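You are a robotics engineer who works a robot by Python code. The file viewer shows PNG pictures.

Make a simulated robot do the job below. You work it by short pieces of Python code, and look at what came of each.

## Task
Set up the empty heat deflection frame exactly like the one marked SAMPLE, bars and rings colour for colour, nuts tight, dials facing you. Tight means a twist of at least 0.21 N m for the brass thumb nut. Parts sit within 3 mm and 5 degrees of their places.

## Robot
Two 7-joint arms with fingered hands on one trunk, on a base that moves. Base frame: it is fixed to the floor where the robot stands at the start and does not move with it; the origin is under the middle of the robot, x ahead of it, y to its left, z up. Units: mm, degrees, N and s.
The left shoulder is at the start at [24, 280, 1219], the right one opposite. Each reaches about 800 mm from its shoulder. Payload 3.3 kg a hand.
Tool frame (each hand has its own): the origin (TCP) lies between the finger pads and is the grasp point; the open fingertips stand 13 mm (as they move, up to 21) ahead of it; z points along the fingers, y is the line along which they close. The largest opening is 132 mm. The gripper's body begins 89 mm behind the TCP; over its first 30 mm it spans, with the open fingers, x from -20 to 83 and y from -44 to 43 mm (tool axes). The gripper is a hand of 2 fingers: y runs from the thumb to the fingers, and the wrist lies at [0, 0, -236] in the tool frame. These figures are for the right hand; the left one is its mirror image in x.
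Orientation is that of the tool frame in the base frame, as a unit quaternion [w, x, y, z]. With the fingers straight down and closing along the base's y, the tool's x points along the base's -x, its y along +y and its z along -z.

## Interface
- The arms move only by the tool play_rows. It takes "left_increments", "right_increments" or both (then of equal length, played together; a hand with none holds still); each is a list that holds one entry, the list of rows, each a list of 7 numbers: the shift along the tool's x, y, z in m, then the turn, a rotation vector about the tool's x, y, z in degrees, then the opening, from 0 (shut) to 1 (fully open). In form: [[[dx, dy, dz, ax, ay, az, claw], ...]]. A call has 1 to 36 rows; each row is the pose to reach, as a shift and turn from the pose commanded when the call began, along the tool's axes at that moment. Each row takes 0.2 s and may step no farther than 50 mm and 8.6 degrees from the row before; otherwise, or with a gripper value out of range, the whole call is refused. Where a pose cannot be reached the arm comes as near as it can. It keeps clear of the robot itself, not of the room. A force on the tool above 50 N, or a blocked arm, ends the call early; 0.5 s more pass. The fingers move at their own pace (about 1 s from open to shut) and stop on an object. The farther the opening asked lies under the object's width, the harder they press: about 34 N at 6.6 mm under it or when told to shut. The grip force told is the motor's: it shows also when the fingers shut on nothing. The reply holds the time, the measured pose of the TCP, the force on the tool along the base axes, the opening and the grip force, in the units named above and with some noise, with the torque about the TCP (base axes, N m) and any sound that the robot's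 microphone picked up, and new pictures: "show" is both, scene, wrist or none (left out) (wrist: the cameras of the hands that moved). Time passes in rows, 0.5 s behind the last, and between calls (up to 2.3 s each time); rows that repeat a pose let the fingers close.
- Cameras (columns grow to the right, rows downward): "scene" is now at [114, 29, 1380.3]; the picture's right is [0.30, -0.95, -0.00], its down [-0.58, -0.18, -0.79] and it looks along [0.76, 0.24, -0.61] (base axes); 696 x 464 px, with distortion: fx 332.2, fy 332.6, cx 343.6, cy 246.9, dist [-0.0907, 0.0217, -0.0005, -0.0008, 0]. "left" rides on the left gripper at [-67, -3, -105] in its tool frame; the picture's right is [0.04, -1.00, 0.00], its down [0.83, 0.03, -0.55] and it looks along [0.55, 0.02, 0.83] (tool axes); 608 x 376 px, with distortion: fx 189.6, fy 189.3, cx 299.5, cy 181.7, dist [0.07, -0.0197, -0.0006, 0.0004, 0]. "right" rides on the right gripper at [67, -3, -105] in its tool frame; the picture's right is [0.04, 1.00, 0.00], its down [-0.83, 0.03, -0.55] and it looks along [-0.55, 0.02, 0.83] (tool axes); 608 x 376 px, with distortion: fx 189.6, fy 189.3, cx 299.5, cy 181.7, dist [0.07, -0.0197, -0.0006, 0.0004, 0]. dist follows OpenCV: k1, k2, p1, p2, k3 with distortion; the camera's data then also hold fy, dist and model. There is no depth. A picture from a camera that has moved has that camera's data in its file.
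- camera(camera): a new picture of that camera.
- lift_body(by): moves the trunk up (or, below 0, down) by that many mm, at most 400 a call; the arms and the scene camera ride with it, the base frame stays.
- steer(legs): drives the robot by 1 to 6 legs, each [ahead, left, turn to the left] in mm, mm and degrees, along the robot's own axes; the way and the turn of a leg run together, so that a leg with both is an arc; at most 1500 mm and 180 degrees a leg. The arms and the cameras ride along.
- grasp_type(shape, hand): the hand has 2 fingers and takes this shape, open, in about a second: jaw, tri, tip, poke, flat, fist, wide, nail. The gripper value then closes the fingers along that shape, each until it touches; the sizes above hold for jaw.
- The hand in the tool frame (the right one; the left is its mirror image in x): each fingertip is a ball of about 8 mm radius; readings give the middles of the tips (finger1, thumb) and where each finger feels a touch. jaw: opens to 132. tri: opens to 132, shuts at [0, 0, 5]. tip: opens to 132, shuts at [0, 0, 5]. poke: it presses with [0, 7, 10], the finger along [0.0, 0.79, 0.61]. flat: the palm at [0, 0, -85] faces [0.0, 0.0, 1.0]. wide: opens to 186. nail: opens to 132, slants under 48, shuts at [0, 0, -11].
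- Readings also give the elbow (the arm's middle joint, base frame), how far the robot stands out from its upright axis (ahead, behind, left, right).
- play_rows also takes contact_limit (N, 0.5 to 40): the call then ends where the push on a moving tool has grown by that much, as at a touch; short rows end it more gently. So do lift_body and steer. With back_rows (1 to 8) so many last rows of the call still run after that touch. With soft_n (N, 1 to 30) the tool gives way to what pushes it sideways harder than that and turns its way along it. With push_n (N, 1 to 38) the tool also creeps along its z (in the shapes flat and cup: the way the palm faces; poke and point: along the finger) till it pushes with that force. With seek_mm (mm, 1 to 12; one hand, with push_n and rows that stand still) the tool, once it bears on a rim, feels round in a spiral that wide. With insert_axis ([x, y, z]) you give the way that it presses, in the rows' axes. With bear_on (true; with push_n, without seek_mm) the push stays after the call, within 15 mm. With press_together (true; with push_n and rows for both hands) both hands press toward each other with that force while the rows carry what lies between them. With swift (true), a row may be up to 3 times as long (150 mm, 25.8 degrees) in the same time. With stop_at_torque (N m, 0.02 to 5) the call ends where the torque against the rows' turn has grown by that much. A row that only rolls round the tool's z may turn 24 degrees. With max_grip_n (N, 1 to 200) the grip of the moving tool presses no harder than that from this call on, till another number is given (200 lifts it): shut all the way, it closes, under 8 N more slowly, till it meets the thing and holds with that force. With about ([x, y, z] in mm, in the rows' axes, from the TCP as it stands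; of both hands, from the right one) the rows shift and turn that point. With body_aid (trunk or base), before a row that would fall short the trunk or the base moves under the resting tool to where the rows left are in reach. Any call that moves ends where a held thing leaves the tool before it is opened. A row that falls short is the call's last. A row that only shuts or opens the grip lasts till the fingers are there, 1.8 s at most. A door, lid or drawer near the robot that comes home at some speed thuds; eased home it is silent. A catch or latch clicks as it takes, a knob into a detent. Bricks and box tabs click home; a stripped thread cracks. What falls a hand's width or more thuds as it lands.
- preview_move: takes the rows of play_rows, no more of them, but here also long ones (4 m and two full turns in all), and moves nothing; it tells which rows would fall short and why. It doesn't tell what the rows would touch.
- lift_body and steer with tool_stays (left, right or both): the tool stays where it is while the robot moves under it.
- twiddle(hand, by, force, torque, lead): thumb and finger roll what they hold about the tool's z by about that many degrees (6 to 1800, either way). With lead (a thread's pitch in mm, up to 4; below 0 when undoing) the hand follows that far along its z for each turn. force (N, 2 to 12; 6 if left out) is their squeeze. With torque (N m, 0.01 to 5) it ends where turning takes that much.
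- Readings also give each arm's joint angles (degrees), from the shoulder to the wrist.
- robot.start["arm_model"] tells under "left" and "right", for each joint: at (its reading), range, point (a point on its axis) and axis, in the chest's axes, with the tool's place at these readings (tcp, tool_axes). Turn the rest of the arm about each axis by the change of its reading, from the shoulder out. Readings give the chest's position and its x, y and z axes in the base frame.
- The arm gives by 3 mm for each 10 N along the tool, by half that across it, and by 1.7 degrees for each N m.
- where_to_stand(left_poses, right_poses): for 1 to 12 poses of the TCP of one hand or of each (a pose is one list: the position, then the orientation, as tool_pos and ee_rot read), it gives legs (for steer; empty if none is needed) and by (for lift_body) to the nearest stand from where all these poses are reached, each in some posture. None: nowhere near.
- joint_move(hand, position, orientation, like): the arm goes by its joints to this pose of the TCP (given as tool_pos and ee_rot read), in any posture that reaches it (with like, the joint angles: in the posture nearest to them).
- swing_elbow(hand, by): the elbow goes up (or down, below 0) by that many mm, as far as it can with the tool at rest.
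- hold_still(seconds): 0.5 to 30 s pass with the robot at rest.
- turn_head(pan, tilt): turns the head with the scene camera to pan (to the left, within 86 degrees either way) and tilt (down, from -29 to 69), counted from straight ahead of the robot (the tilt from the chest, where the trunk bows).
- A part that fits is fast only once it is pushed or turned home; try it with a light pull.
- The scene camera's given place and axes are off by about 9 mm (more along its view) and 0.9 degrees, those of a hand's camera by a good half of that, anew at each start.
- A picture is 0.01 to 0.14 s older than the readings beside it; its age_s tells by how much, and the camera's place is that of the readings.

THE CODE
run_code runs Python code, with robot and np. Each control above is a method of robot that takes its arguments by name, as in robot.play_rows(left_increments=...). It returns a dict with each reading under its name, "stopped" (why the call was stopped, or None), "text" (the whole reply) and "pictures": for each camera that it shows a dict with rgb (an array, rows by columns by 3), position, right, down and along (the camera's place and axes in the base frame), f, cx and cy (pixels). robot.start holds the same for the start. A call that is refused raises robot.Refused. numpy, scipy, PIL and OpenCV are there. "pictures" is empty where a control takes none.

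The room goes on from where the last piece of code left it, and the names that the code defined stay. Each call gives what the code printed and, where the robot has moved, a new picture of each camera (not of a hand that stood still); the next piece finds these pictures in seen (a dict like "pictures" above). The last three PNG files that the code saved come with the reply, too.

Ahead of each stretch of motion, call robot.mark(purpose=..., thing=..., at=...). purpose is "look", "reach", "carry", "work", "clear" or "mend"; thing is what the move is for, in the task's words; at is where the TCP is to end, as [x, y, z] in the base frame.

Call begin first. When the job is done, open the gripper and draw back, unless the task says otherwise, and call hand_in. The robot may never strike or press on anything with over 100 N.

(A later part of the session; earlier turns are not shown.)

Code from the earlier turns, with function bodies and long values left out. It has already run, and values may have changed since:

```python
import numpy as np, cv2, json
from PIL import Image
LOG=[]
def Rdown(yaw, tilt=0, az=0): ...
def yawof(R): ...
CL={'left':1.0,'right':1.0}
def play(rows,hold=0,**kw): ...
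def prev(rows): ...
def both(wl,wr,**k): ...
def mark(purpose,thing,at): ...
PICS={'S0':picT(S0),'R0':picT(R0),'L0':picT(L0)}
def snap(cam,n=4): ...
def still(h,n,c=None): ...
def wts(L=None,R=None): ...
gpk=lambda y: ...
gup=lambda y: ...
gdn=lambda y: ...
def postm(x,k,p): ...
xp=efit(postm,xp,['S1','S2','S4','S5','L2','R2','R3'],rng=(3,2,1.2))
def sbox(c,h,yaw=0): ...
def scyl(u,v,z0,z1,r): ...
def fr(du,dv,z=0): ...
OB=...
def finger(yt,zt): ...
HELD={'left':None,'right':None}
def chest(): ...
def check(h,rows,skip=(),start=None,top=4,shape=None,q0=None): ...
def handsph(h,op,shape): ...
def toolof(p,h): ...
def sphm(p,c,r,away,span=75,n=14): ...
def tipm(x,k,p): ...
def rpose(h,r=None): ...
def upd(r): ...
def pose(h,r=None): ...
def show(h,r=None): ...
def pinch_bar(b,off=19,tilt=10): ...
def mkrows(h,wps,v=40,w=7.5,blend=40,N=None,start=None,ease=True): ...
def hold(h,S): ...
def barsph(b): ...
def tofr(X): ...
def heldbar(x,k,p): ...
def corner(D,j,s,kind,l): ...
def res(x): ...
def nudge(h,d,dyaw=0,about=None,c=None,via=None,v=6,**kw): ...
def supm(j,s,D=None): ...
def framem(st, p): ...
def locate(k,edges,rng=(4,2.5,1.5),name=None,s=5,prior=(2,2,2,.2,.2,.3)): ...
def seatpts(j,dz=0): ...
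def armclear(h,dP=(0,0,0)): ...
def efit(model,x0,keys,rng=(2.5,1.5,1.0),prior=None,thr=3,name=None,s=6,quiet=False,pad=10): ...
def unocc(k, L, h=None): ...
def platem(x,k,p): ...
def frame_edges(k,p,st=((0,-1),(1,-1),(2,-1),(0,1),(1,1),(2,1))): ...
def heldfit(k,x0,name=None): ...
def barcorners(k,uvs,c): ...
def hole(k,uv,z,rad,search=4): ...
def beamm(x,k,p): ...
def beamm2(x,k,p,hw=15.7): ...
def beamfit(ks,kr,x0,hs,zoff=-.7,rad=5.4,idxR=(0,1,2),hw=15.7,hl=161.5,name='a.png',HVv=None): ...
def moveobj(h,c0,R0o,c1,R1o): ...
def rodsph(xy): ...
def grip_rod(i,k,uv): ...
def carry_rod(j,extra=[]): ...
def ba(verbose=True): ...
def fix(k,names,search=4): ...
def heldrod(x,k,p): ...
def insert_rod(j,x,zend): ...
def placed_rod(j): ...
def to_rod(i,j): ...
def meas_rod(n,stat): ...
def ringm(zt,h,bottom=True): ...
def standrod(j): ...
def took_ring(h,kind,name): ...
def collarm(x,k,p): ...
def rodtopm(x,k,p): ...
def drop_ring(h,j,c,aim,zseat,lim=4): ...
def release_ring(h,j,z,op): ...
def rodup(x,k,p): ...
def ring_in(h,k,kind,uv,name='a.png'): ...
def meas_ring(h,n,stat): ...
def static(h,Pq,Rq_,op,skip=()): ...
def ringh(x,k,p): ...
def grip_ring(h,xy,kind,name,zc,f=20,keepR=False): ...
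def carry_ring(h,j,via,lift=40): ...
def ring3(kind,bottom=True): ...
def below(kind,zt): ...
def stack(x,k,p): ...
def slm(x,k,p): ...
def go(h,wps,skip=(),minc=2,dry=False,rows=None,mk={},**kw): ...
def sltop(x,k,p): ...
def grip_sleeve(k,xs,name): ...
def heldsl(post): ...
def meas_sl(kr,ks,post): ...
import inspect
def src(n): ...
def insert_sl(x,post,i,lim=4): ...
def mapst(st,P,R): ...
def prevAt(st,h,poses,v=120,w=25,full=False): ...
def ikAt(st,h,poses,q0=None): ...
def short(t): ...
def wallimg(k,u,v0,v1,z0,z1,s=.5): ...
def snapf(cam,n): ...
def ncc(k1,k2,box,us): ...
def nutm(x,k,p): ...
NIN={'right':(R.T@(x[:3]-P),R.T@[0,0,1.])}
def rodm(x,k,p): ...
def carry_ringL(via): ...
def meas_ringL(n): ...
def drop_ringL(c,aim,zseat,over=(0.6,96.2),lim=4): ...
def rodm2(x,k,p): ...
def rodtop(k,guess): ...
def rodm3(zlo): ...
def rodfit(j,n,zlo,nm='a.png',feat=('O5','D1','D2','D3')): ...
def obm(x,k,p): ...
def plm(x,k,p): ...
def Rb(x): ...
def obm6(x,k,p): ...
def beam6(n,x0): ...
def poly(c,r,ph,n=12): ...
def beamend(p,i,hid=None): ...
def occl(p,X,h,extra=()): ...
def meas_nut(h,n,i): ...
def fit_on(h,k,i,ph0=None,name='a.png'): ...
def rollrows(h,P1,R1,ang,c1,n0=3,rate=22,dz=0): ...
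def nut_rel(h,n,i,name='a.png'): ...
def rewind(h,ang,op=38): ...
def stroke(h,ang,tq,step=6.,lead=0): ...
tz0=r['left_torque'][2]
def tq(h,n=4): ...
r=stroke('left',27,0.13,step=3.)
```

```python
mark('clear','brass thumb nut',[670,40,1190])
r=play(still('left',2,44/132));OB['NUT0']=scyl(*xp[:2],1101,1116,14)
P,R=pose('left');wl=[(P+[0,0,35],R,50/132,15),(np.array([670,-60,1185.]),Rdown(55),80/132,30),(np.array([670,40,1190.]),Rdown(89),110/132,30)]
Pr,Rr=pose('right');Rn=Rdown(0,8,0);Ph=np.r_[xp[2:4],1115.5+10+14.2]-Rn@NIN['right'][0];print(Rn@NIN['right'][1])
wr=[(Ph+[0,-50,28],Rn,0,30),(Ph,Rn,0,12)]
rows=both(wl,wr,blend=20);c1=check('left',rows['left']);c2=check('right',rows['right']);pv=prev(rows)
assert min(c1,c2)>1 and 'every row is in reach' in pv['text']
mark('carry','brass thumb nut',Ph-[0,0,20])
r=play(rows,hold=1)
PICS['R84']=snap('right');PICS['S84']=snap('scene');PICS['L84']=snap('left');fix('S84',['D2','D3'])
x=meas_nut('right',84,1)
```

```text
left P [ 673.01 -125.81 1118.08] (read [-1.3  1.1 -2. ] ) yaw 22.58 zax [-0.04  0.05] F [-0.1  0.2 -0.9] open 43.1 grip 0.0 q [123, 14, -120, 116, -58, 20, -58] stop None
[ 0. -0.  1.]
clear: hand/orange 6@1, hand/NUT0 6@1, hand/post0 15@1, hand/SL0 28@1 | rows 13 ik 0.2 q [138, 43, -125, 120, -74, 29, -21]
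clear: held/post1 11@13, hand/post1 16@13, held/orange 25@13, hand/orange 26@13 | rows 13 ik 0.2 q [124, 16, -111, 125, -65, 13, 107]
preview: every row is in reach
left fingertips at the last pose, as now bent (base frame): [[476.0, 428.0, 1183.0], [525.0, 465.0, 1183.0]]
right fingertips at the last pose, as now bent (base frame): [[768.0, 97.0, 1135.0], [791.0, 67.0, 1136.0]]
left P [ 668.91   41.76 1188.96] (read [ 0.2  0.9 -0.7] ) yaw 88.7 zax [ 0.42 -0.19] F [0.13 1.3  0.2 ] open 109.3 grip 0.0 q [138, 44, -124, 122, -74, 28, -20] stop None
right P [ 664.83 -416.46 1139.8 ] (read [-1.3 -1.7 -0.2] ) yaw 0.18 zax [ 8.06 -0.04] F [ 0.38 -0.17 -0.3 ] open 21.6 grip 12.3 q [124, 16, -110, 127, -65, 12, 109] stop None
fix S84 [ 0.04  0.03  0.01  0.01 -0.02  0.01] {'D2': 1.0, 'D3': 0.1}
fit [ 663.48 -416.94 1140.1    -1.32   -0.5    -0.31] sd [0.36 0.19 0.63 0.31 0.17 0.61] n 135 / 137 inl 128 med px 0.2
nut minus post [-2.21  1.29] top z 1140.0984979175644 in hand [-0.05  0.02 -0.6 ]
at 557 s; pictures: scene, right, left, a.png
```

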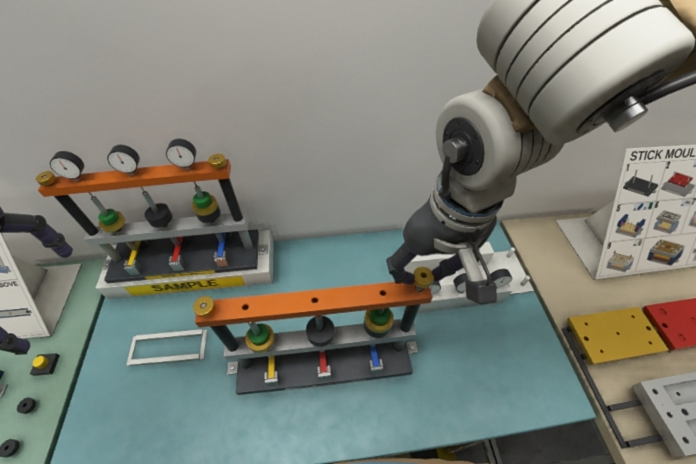

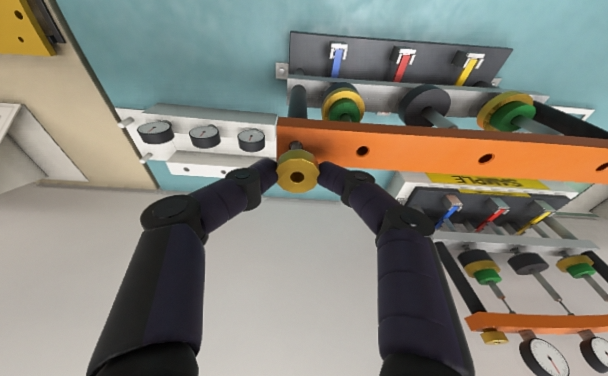

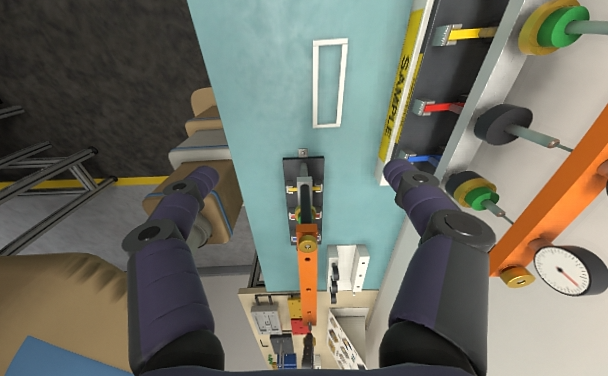

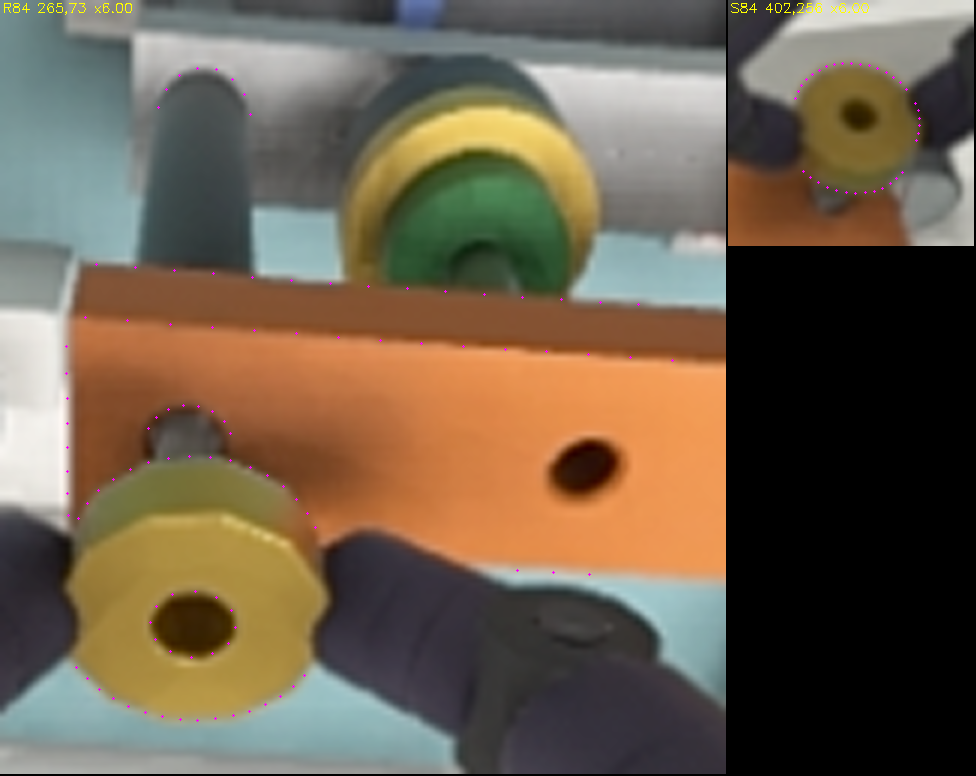

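```python
P,R=pose('right');d=np.array([1.95,-1.3,0]);zb=x[2]-14.2
r=go('right',[(P+d+[0,0,1119.5-zb],R,0,2.5),(P+d+[0,0,1112-zb],R,0,1.8),(P+d+[0,0,1102.5-zb],R,0,2)],mk=dict(w=1,blend=1),skip=['post1','orange'],contact_limit=2.5)
PICS['R85']=snap('right');PICS['S85']=snap('scene');fix('S85',['D2','D3']);x=meas_nut('right',85,1);print([l for l in r['text'].split('\n') if 'allow' in l])
```

```text
clear: held/SL1 16@13, hand/SL1 19@13, hand/R2 50@13, held/R2 57@13 | rows 13 ik 0.2 q [120, 15, -113, 125, -64, 8, 107]
right P [ 666.75 -418.69 1121.16] (read [-1.4 -0.3 -0.6] ) yaw 0.11 zax [ 8.03 -0.01] F [ 0.34 -1.03 -0.3 ] open 21.8 grip 12.0 q [121, 16, -112, 126, -65, 9, 108] stop stopped in row 12 (right hand): the force on the tool changed by as much as was asked; the commanded pose now lies on the row's line, as far along as the tool got
   off [-0.03 -0.93  4.75] touch [[-0.2, 13.6, 5.9], [0.4, -11.1, 4.0]] elbow [ 614. -607. 1503.]
fix S85 [ 0.02  0.    0.01  0.   -0.01  0.  ] {'D2': 3.7, 'D3': 0.1}
fit [ 666.37 -418.51 1121.2    -0.49    0.11   -0.5 ] sd [0.39 0.2  0.68 0.36 0.18 0.69] n 122 / 124 inl 117 med px 0.19
nut minus post [ 0.68 -0.27] top z 1121.200290723997 in hand [-0.18  0.07 -0.52]
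["right joints allow a turn about the tool's z of: [60.0, -280.0]"]
at 560 s; pictures: scene, right, a.png
```

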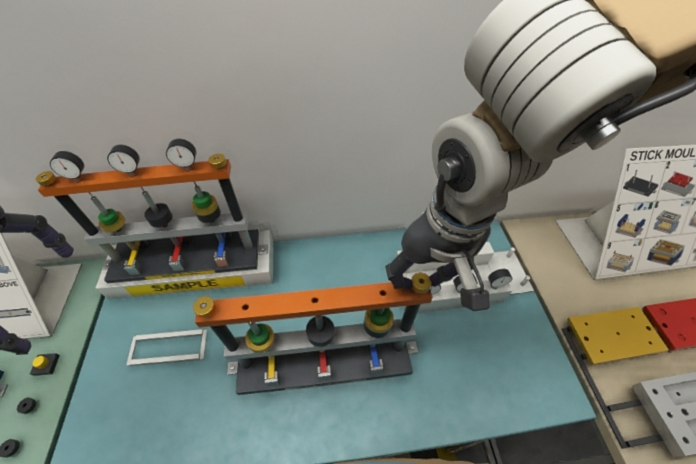

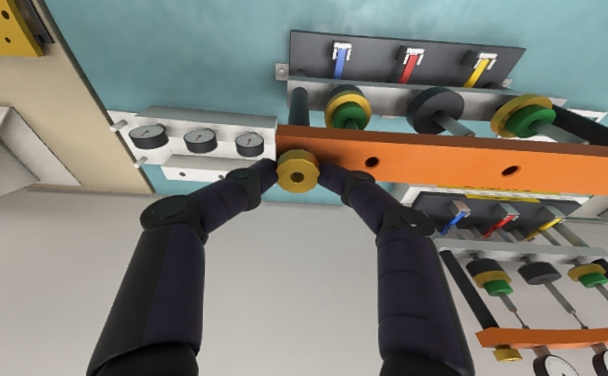

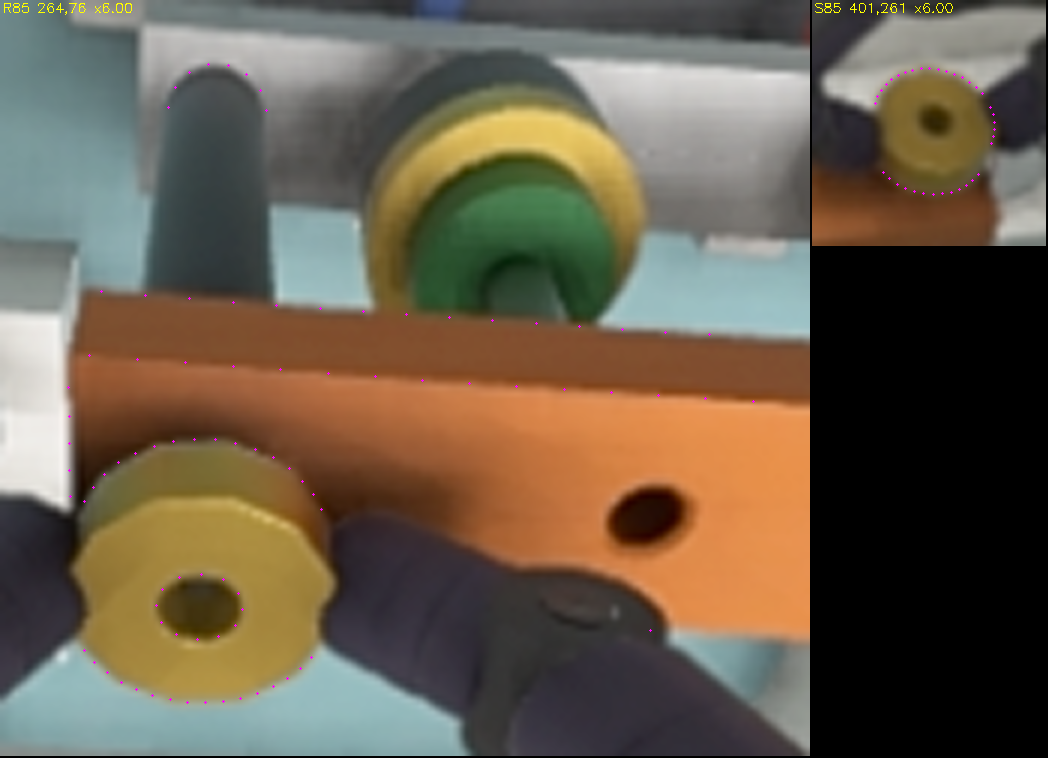

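```python
P,R=pose('right');cN=x[:3]-x[3:6];cN[:2]-=(x[:2]-xp[2:4])*.6;HELD['right']=None
P1=cN+[0,0,.6];y0=yawof(R)[0]
mark('work','brass thumb nut',P1-[0,0,4.5])
rows=np.r_[[[0]*6+[39/132]],(lambda:(CL.__setitem__('right',39/132),rollrows('right',P1,Rdown(y0),-270,39/132))[1])()];print(len(rows))
r=go('right',None,rows=rows,skip=['post1'],minc=1,hold=1)
ZN=1120;c,x=nut_rel('right',86,1)
```

```text
19
clear: hand/orange 7@1, hand/SL1 26@15, hand/R2 51@1, hand/K2_1020 75@1 | rows 19 ik 0.2 q [134, 7, -135, 118, -38, 24, -166]
right hand would fall short: row 15, 16, 17, 18, 19 (row 15: joint 5, 7 at its end (1 is at the shoulder); short by 1.0 mm and 92.0 degrees; another posture of the arm reaches the last pose; with body_aid the robot looks for a place from which the rows are in reach)
Traceback (most recent call last):
  File "code187", line 5, in <module>
    r=go('right',None,rows=rows,skip=['post1'],minc=1,hold=1)
  File "code99", line 7, in go
    if not ok or c<minc:raise RuntimeError('not played')
                        ^^^^^^^^^^^^^^^^^^^^^^^^^^^^^^^^
RuntimeError: not played
at 560 s; pictures: scene
```

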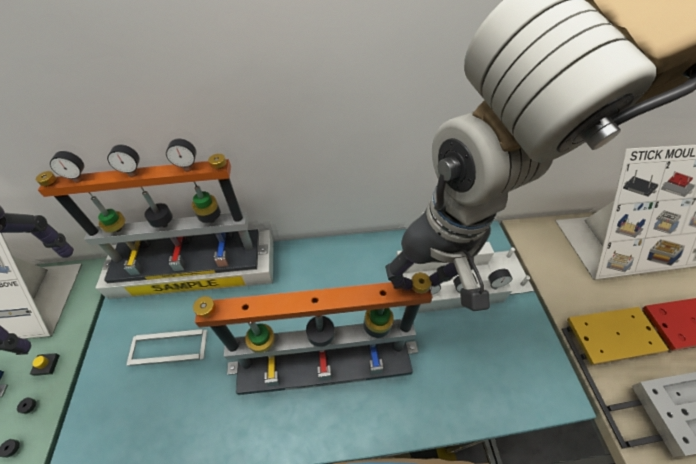

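```python
def unwrap(rows):
    rows=np.array(rows,float)
    for i in range(1,len(rows)):
        v=rows[i,3:6];n=np.linalg.norm(v)
        if n>1e-6:
            w=v/n*(n-360)
            if np.linalg.norm(w-rows[i-1,3:6])<np.linalg.norm(v-rows[i-1,3:6]):rows[i,3:6]=w
    return rows
rows=unwrap(rows);print(rows[-6:].round(2));CL['right']=0
r=go('right',None,rows=rows,skip=['post1'],minc=1,hold=1)
ZN=1120;c,x=nut_rel('right',86,1)
```

```text
[[   0.      0.     -0.    -12.4     0.33 -176.11    0.3 ]
 [   0.      0.     -0.    -13.85   -2.16 -196.77    0.3 ]
 [   0.      0.     -0.    -15.29   -5.34 -217.38    0.3 ]
 [   0.      0.     -0.    -16.72   -9.51 -237.91    0.3 ]
 [   0.      0.     -0.    -18.13  -15.22 -258.3     0.3 ]
 [   0.      0.     -0.    -18.83  -18.97 -268.39    0.3 ]]
clear: hand/orange 7@1, hand/SL1 22@1, hand/R2 51@1, hand/K2_1020 75@1 | rows 19 ik 0.2 q [134, 7, -135, 118, -38, 24, -166]
right P [ 667.78 -418.77 1121.69] (read [-4.1 -0.4 -1.1] ) yaw -89.86 zax [-0.17  0.1 ] F [ 0.22 -0.05 -0.9 ] open 38.8 grip 0.1 q [132, 10, -129, 120, -45, 22, -166] stop None
   off [ 1.34 -0.31 -0.61] touch None elbow [ 591. -584. 1544.]
init [-0.8  -4.31  0.  ]
fit [1121.09   -1.46   -3.82    1.29   -0.51   -0.33] sd [0.76 0.06 0.35 0.41 0.13 0.38] n 58 / 92 inl 47 med px 0.2
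nut top minus TCP (T axes) [-1.14  4.02 -1.89] tool [ 4.02 -1.13  1.9 ] over beam 19.78931873958595
at 565 s; pictures: scene, right, a.png
```

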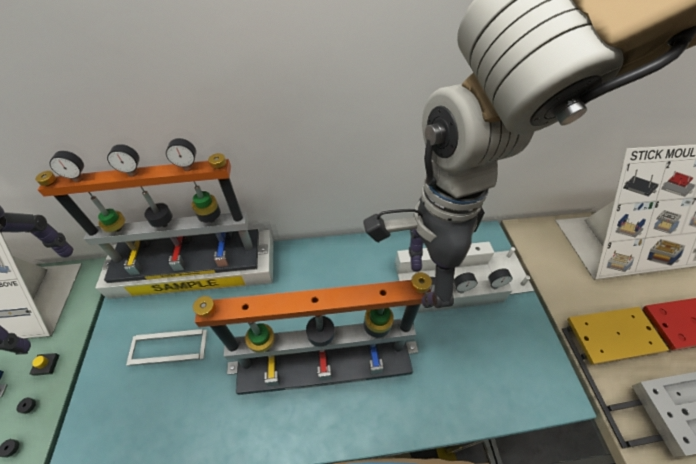

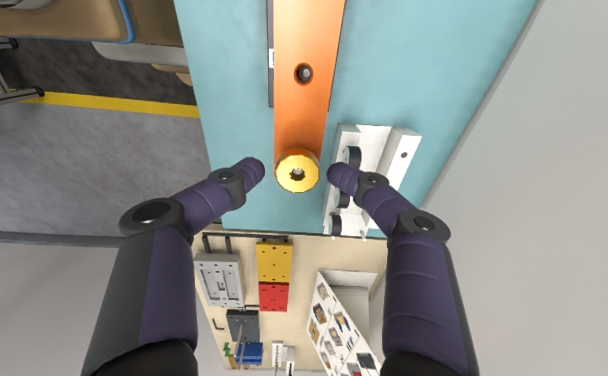

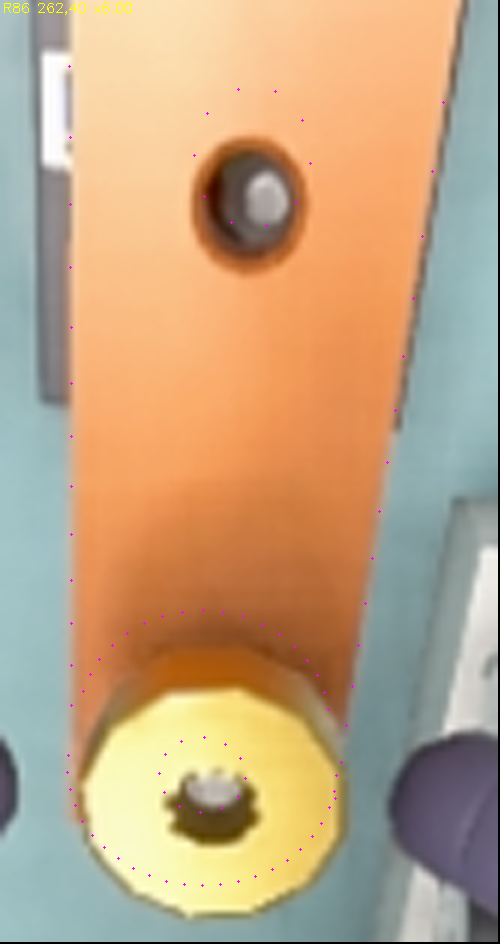

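```python
s_=inspect.getsource(fit_on).replace("off=c-onz(p0,uv,ZN) if uv is not None else np.zeros(3);print('init',off)","off=np.zeros(3)").replace("rng=(3,2,1.2)","rng=(5,3,2,1.2)");exec(s_)
c,x=nut_rel('right',86,1)
```

```text
fit [1120.35   -1.4    -0.07    1.43    0.96   -0.69] sd [0.56 0.05 0.17 0.4  0.1  0.28] n 88 / 92 inl 79 med px 0.2
nut top minus TCP (T axes) [ 0.26 -0.09 -2.77] tool [-0.09  0.27  2.77] over beam 19.048249355303597
at 565 s; pictures: a.png
```

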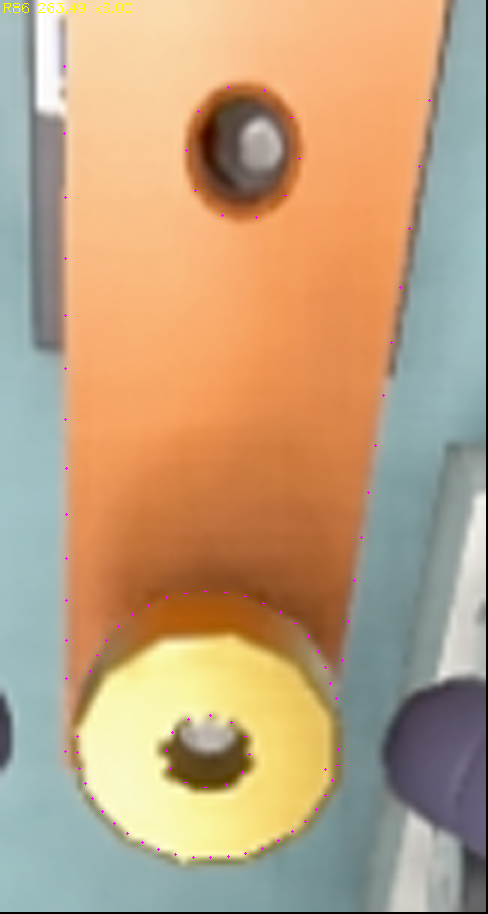

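```python
def stroke(h,ang,tq,step=6.,lead=0):
    n=int(round(ang/step));prof=np.ones(n)
    if step>8:prof=np.minimum(1,np.minimum(np.arange(n+1)+1,n+1-np.arange(n+1))/2.)
    A=np.cumsum(prof)/prof.sum()*ang;rows=np.array([[0,0,lead*a/360/1000,0,0,a,0] for a in A]);y0=yawof(pose(h)[1])[0]
    r=play({h:rows},stop_at_torque=tq);print('turned',(y0-yawof(pose(h)[1])[0])%360,r.get(h+'_touch'),'torque',r[h+'_torque']);print([l for l in r['text'].split('\n') if not l.startswith(('left','right','chest','trunk','robot','stands','head'))]);return r
def rewind(h,ang,op=38):
    rows=[[0]*6+[op/132]]+[list(r_) for r_ in rollrows(h,None,None,-ang,op/132)];rows+=[rows[-1][:6]+[0]]*2
    r=play({h:unwrap(rows)});print(r.get(h+'_touch'),r[h+'_torque']);return r
P,R=pose('right');rows=mkrows('right',[(P+[.2,0,-2.0],R,33/132)],v=3);rows=np.r_[rows,rows[-1:],rows[-1:]];rows[-2:,6]=0
r=play({'right':rows},max_grip_n=15);print(r['right_touch'],r['right_torque'])
r=stroke('right',330,0.22,step=15,lead=1.25)
ZN=1119;c,x=nut_rel('right',87,1)
```

```text
right P [ 666.87 -418.49 1120.42] (read [-3.  -0.1 -2.1] ) yaw -90.14 zax [-0.23 -0.01] F [-2.05  0.47  0.  ] open 23.5 grip 14.7 q [131, 10, -130, 120, -45, 22, -166] stop None
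[[-0.1, 13.7, 3.7], [-0.2, -12.2, 3.6]] [-0.04, 0.02, -0.01]
right P [ 666.16 -418.68 1119.34] (read [-1.5 -1.3 -1.7] ) yaw -59.89 zax [ 0.08 -0.28] F [-2.19  0.45  0.4 ] open 22.6 grip 15.1 q [115, 18, -107, 118, -71, 16, 159] stop None
turned 329.75608678194135 [[0.4, 13.9, 3.8], [0.2, -11.3, 3.9]] torque [-0.02, 0.01, 0.06]
['time: 572.3']
fit [1121.45    0.18    0.03    0.55    0.63   -0.  ] sd [0.52 0.09 0.16 0.37 0.17 0.25] n 92 / 93 inl 89 med px 0.17
nut top minus TCP (T axes) [-0.02  0.41  1.57] tool [ 0.36  0.19 -1.57] over beam 20.151646013823665
at 572 s; pictures: scene, right, a.png
```

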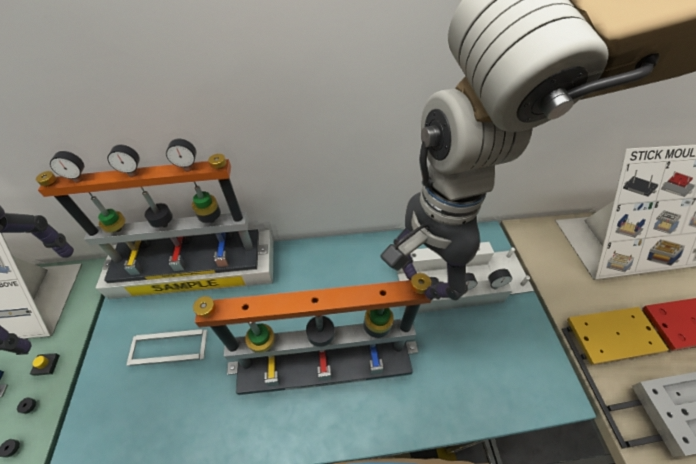

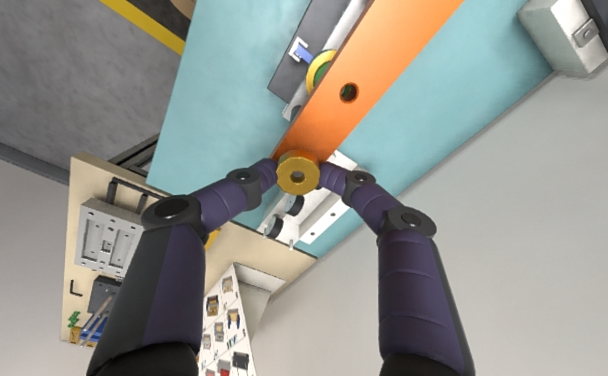

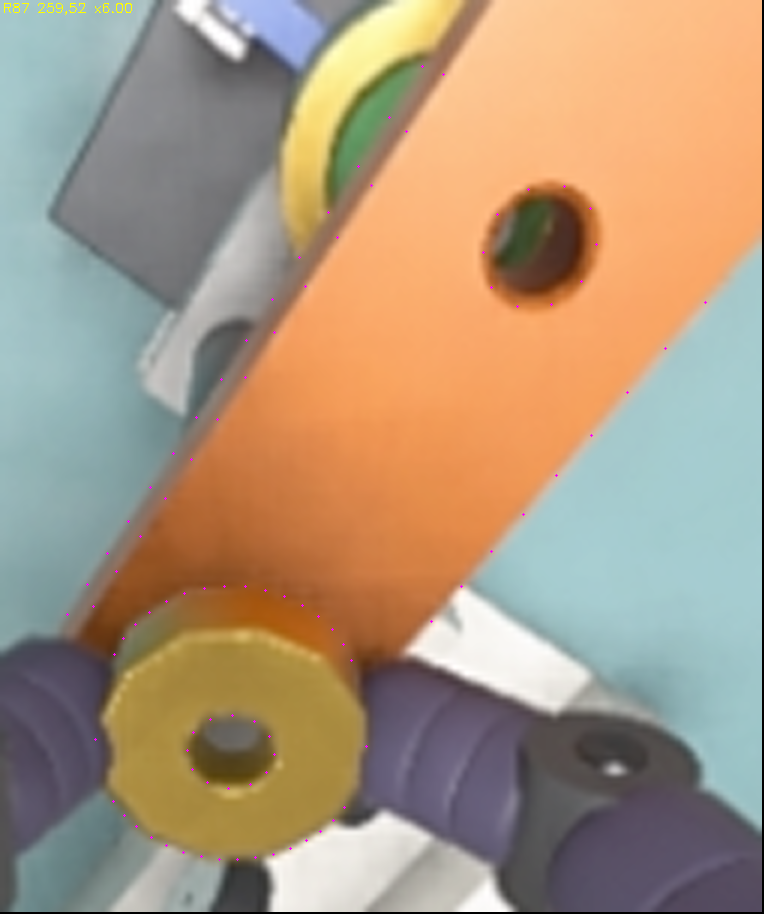

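```python
r=rewind('right',330);r=stroke('right',330,0.22,step=18,lead=1.25);r=rewind('right',330)
ZN=1118;c,x=nut_rel('right',88,1)
Image.fromarray(np.hstack([cv2.resize(PICS[k]['rgb'][143:203,268:328],None,fx=10,fy=10,interpolation=cv2.INTER_CUBIC) for k in ('R86','R88')])).save('b.png')
```

```text
right P [ 666.34 -418.39 1118.15] (read [-1.5 -0.7 -0.5] ) yaw -90.11 zax [-0.17 -0.03] F [-0.44  0.09 -0.4 ] open 23.3 grip 15.0 q [130, 10, -129, 119, -45, 21, -166] stop None
[[0.9, 13.8, 5.0], [-1.2, -13.7, 3.9]] [0.01, -0.02, -0.01]
right P [ 667.01 -418.95 1117.64] (read [-1.9 -0.4 -1. ] ) yaw -59.97 zax [-0.23  0.25] F [-1.13  2.29 -0.3 ] open 21.9 grip 14.9 q [115, 18, -108, 118, -70, 17, 159] stop None
turned 329.85973831217825 [[1.0, 13.9, 5.1], [-0.2, -11.2, 3.5]] torque [0.04, -0.02, 0.02]
['time: 582.4']
right P [ 667.07 -419.02 1118.13] (read [-3.  -0.3 -0.4] ) yaw -90.1 zax [-0.12 -0.19] F [ 0.43  0.55 -0.1 ] open 25.7 grip 7.2 q [131, 10, -129, 119, -45, 21, -166] stop None
[[1.3, 13.2, 4.9], [0.4, -13.5, 3.4]] [0.04, 0.0, -0.02]
fit [1118.1     0.06    0.17    0.65    0.86   -0.58] sd [0.65 0.07 0.16 0.48 0.12 0.29] n 85 / 86 inl 72 med px 0.29
nut top minus TCP (T axes) [-0.59  0.04 -0.68] tool [ 0.05 -0.59  0.68] over beam 16.795841990375493
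at 588 s; pictures: scene, right, a.png, b.png
```

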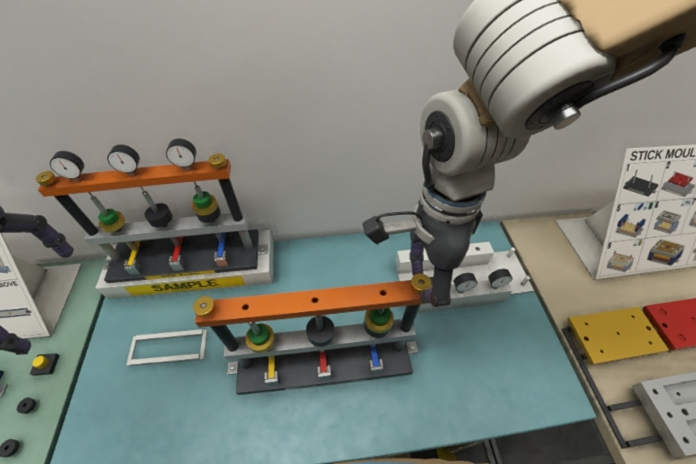

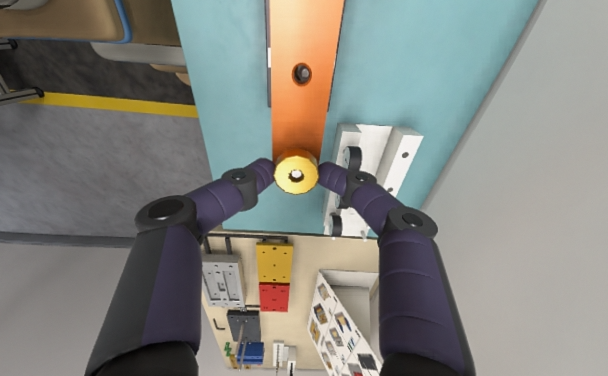

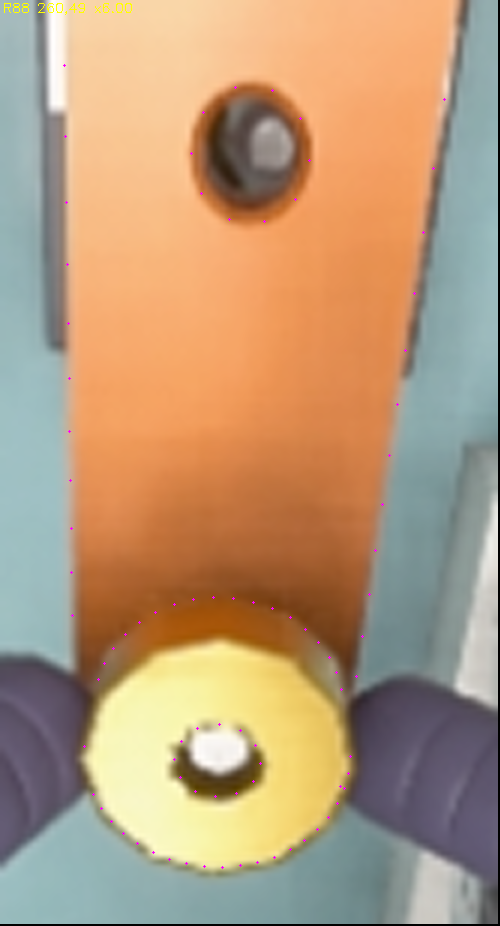

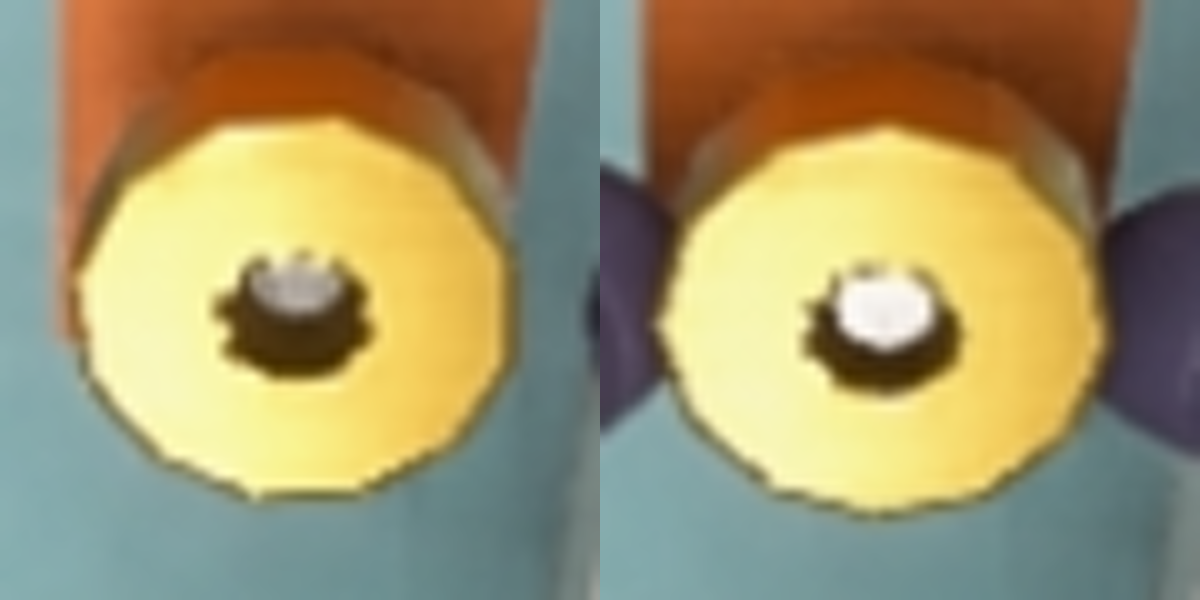

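```python
r=stroke('right',330,0.2,step=18,lead=1.1)
if not r['stopped']:
    r=rewind('right',315);r=stroke('right',315,0.17,step=10,lead=1.0)
ZN=1116;c,x=nut_rel('right',89,1)
```

```text
right P [ 666.8  -417.36 1116.99] (read [-1.8 -1.3 -1. ] ) yaw -60.15 zax [-0.37 -0.2 ] F [-0.51  1.29  0.3 ] open 23.3 grip 14.8 q [116, 17, -109, 117, -69, 17, 159] stop None
turned 330.0459162558873 [[0.7, 13.8, 4.7], [-0.8, -12.1, 3.1]] torque [0.01, 0.01, 0.03]
['time: 592.8']
right P [ 667.79 -418.08 1117.05] (read [-3.1 -0.6 -0.6] ) yaw -105.15 zax [-0.2  -0.07] F [-0.89  1.46 -0.9 ] open 22.0 grip 14.9 q [130, 10, -129, 119, -45, 21, -151] stop None
[[1.4, 14.1, 4.6], [-1.2, -13.8, 4.6]] [0.02, 0.0, -0.02]
right P [ 667.4  -417.88 1115.06] (read [-2.7 -1.3  0.4] ) yaw -59.97 zax [-0.2  -0.28] F [-0.72  0.06  0.1 ] open 21.6 grip 14.7 q [113, 18, -106, 117, -73, 16, 159] stop None
turned 314.81927768301875 [[0.1, 14.0, 5.1], [0.1, -11.6, 4.0]] torque [0.02, 0.02, 0.07]
['time: 605.5']
fit [1118.04   -1.04   -0.27    1.79    0.53   -0.15] sd [0.57 0.1  0.15 0.38 0.19 0.29] n 89 / 92 inl 79 med px 0.21
nut top minus TCP (T axes) [-0.14 -0.23  1.18] tool [-0.13 -0.25 -1.18] over beam 16.736020020807473
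at 606 s; pictures: scene, right, a.png
```

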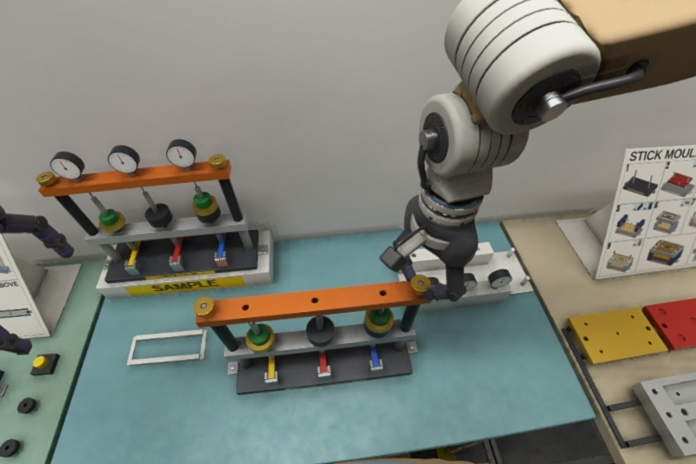

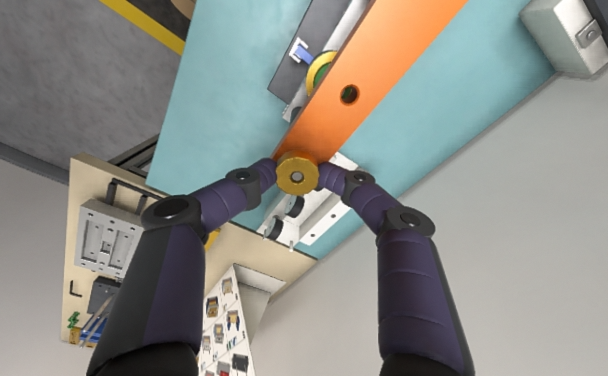

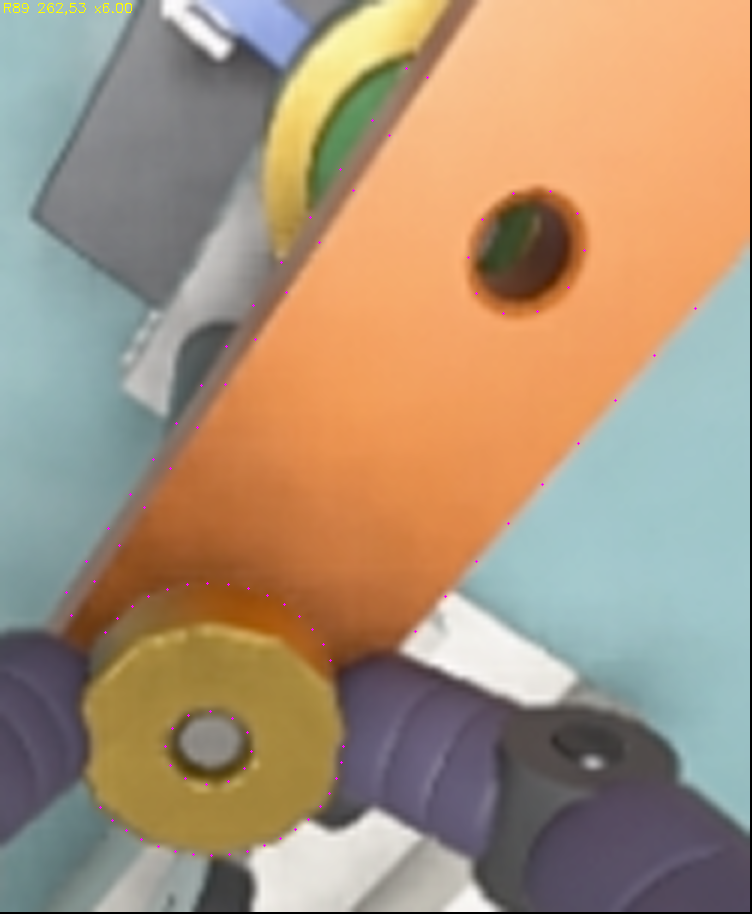

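```python
rows=[[0]*6+[38/132]]+[list(r_) for r_ in rollrows('right',None,None,-300,38/132)];rows+=[rows[-1][:6]+[0]]*2
r=play({'right':unwrap(rows)},max_grip_n=18);print(r['right_touch'],r['right_torque'])
r=stroke('right',288,0.27,step=8,lead=0.3)
```

```text
right P [ 668.35 -419.43 1115.29] (read [-3.6  0.  -0.2] ) yaw -119.76 zax [-0.06 -0.23] F [ 0.1 -0.2  0.2] open 22.4 grip 17.8 q [130, 10, -129, 119, -46, 21, -136] stop None
[[-5.9, 19.6, 14.2], [3.6, -17.3, 8.7]] [0.0, -0.08, 0.21]
right P [ 669.74 -417.37 1116.22] (read [-3.6  1.9 -0.6] ) yaw -121.78 zax [ 0.49 -0.15] F [3.23 6.37 0.  ] open 21.7 grip 17.7 q [129, 10, -128, 120, -47, 20, -134] stop stopped in row 2 (right hand): the torque grew by the amount asked; the commanded pose is now the measured one
turned 2.0193643791873654 [[-3.2, 17.1, 12.2], [-1.0, -12.9, 5.5]] torque [0.11, -0.1, 0.07]
['time: 612.6', 'stopped in row 2 (right hand): the torque grew by the amount asked; the commanded pose is now the measured one']
at 613 s; pictures: scene, right
```

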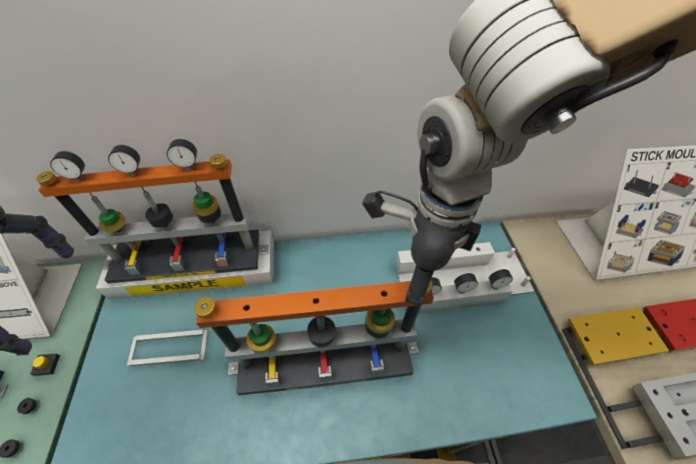

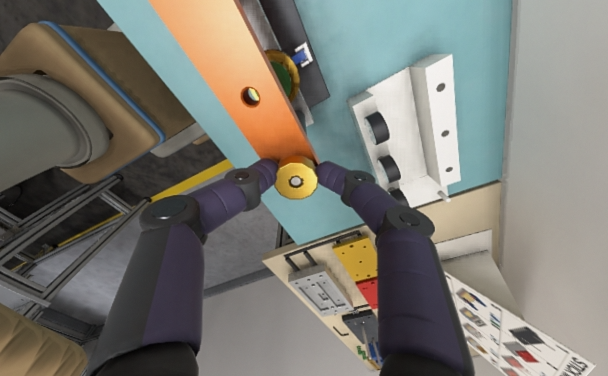

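```python
mark('mend','brass thumb nut',np.r_[xp[2:4],1117.5])
P,R=pose('right');rows=[[0]*6+[36/132],[*(np.array([-.8,-1.0,1.5])@R/1000),0,0,0,36/132],[*(np.array([-.8,-1.0,3.0])@R/1000),0,0,0,36/132]]
r=play({'right':np.array(rows)});print(r.get('right_touch'))
ZN=1116;c,x=nut_rel('right',90,1)
```

```text
right P [ 666.73 -419.43 1118.61] (read [-2.9 -0.4 -0.6] ) yaw -121.68 zax [0.19 0.01] F [-0.5   0.01 -0.1 ] open 34.8 grip 0.0 q [130, 11, -128, 120, -47, 21, -134] stop None
None
fit [1116.14   -0.71    0.12    0.72    0.44   -0.25] sd [0.56 0.08 0.15 0.35 0.21 0.26] n 101 / 103 inl 88 med px 0.22
nut top minus TCP (T axes) [ 0.11  0.83 -3.2 ] tool [ 0.76 -0.35  3.2 ] over beam 14.836990261807387
at 615 s; pictures: scene, right, a.png
```

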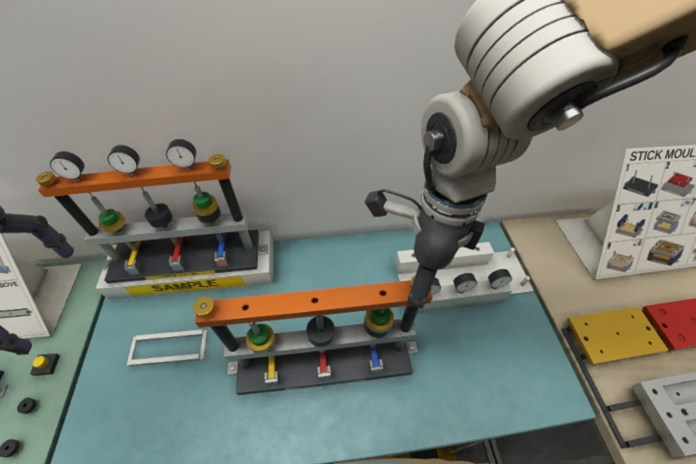

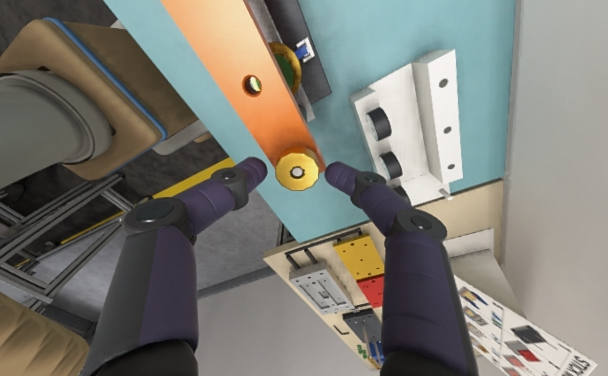

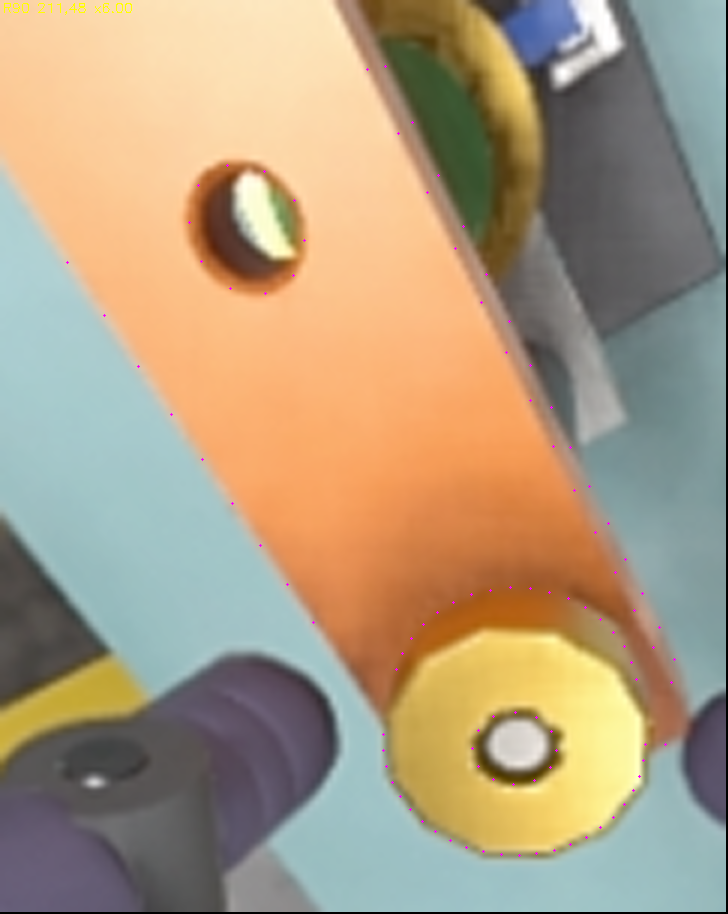

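```python
mark('work','brass thumb nut',np.r_[xp[2:4],1117.5])
P,R=pose('right');rows=mkrows('right',[(P+[.1,.6,-1.1],R,33/132)],v=3);rows=np.r_[rows,rows[-1:],rows[-1:]];rows[-2:,6]=0
r=play({'right':rows},max_grip_n=18);print(r['right_touch'],r['right_torque'])
assert max(t[2] for t in r['right_touch'])<7
r=stroke('right',280,0.25,step=8,lead=0)
```

```text
right P [ 667.34 -419.13 1117.14] (read [-2.8  0.7 -1.3] ) yaw -121.83 zax [ 0.16 -0.  ] F [ 1.25  0.29 -0.1 ] open 21.1 grip 17.7 q [130, 11, -128, 120, -47, 20, -134] stop None
[[0.1, 13.8, 5.2], [-0.8, -13.2, 4.0]] [0.03, -0.04, -0.03]
right P [ 665.35 -417.85 1117.71] (read [-0.6 -0.4 -2. ] ) yaw 7.27 zax [-0.15 -0.21] F [-1.23 -0.43 -1.3 ] open 20.2 grip 17.9 q [116, 17, -110, 118, -68, 17, 92] stop stopped in row 30 (right hand): the torque grew by the amount asked; the commanded pose is now the measured one
turned 230.9004415252399 [[-0.3, 12.9, 4.9], [1.1, -13.2, 3.8]] torque [0.01, 0.0, 0.17]
['time: 623.9', 'stopped in row 30 (right hand): the torque grew by the amount asked; the commanded pose is now the measured one']
at 624 s; pictures: scene, right
```

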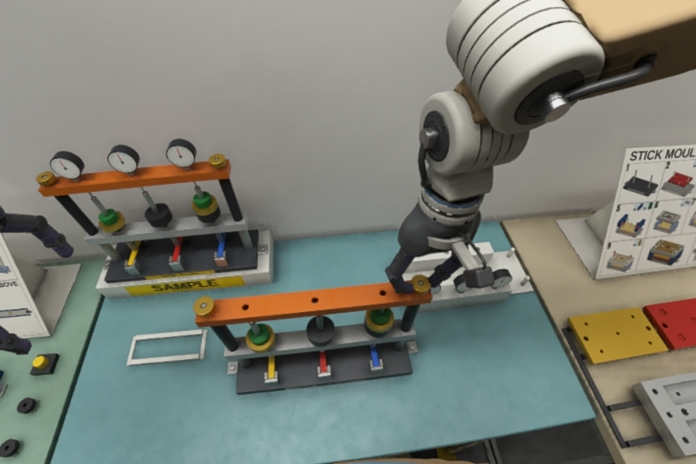

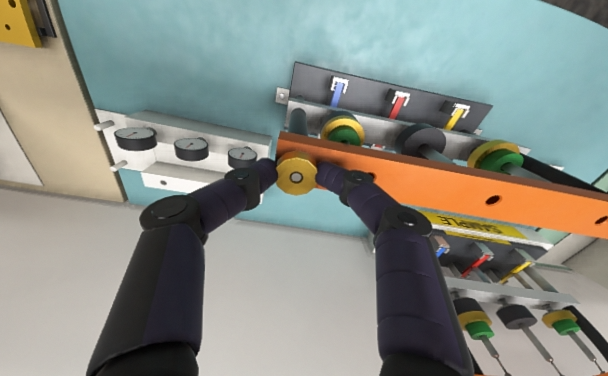

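```python
r=stroke('right',42,0.18,step=3.)
```

```text
right P [ 664.22 -415.92 1117.47] (read [-1.7 -2.4 -1.9] ) yaw -34.54 zax [-0.31  0.09] F [-4.52  3.31  0.5 ] open 20.3 grip 18.3 q [116, 17, -110, 118, -68, 17, 134] stop None
turned 41.80920021001064 [[-0.3, 12.4, 5.5], [-0.2, -12.8, 3.2]] torque [-0.03, 0.06, 0.11]
['time: 627.8']
at 628 s; pictures: scene, right
```

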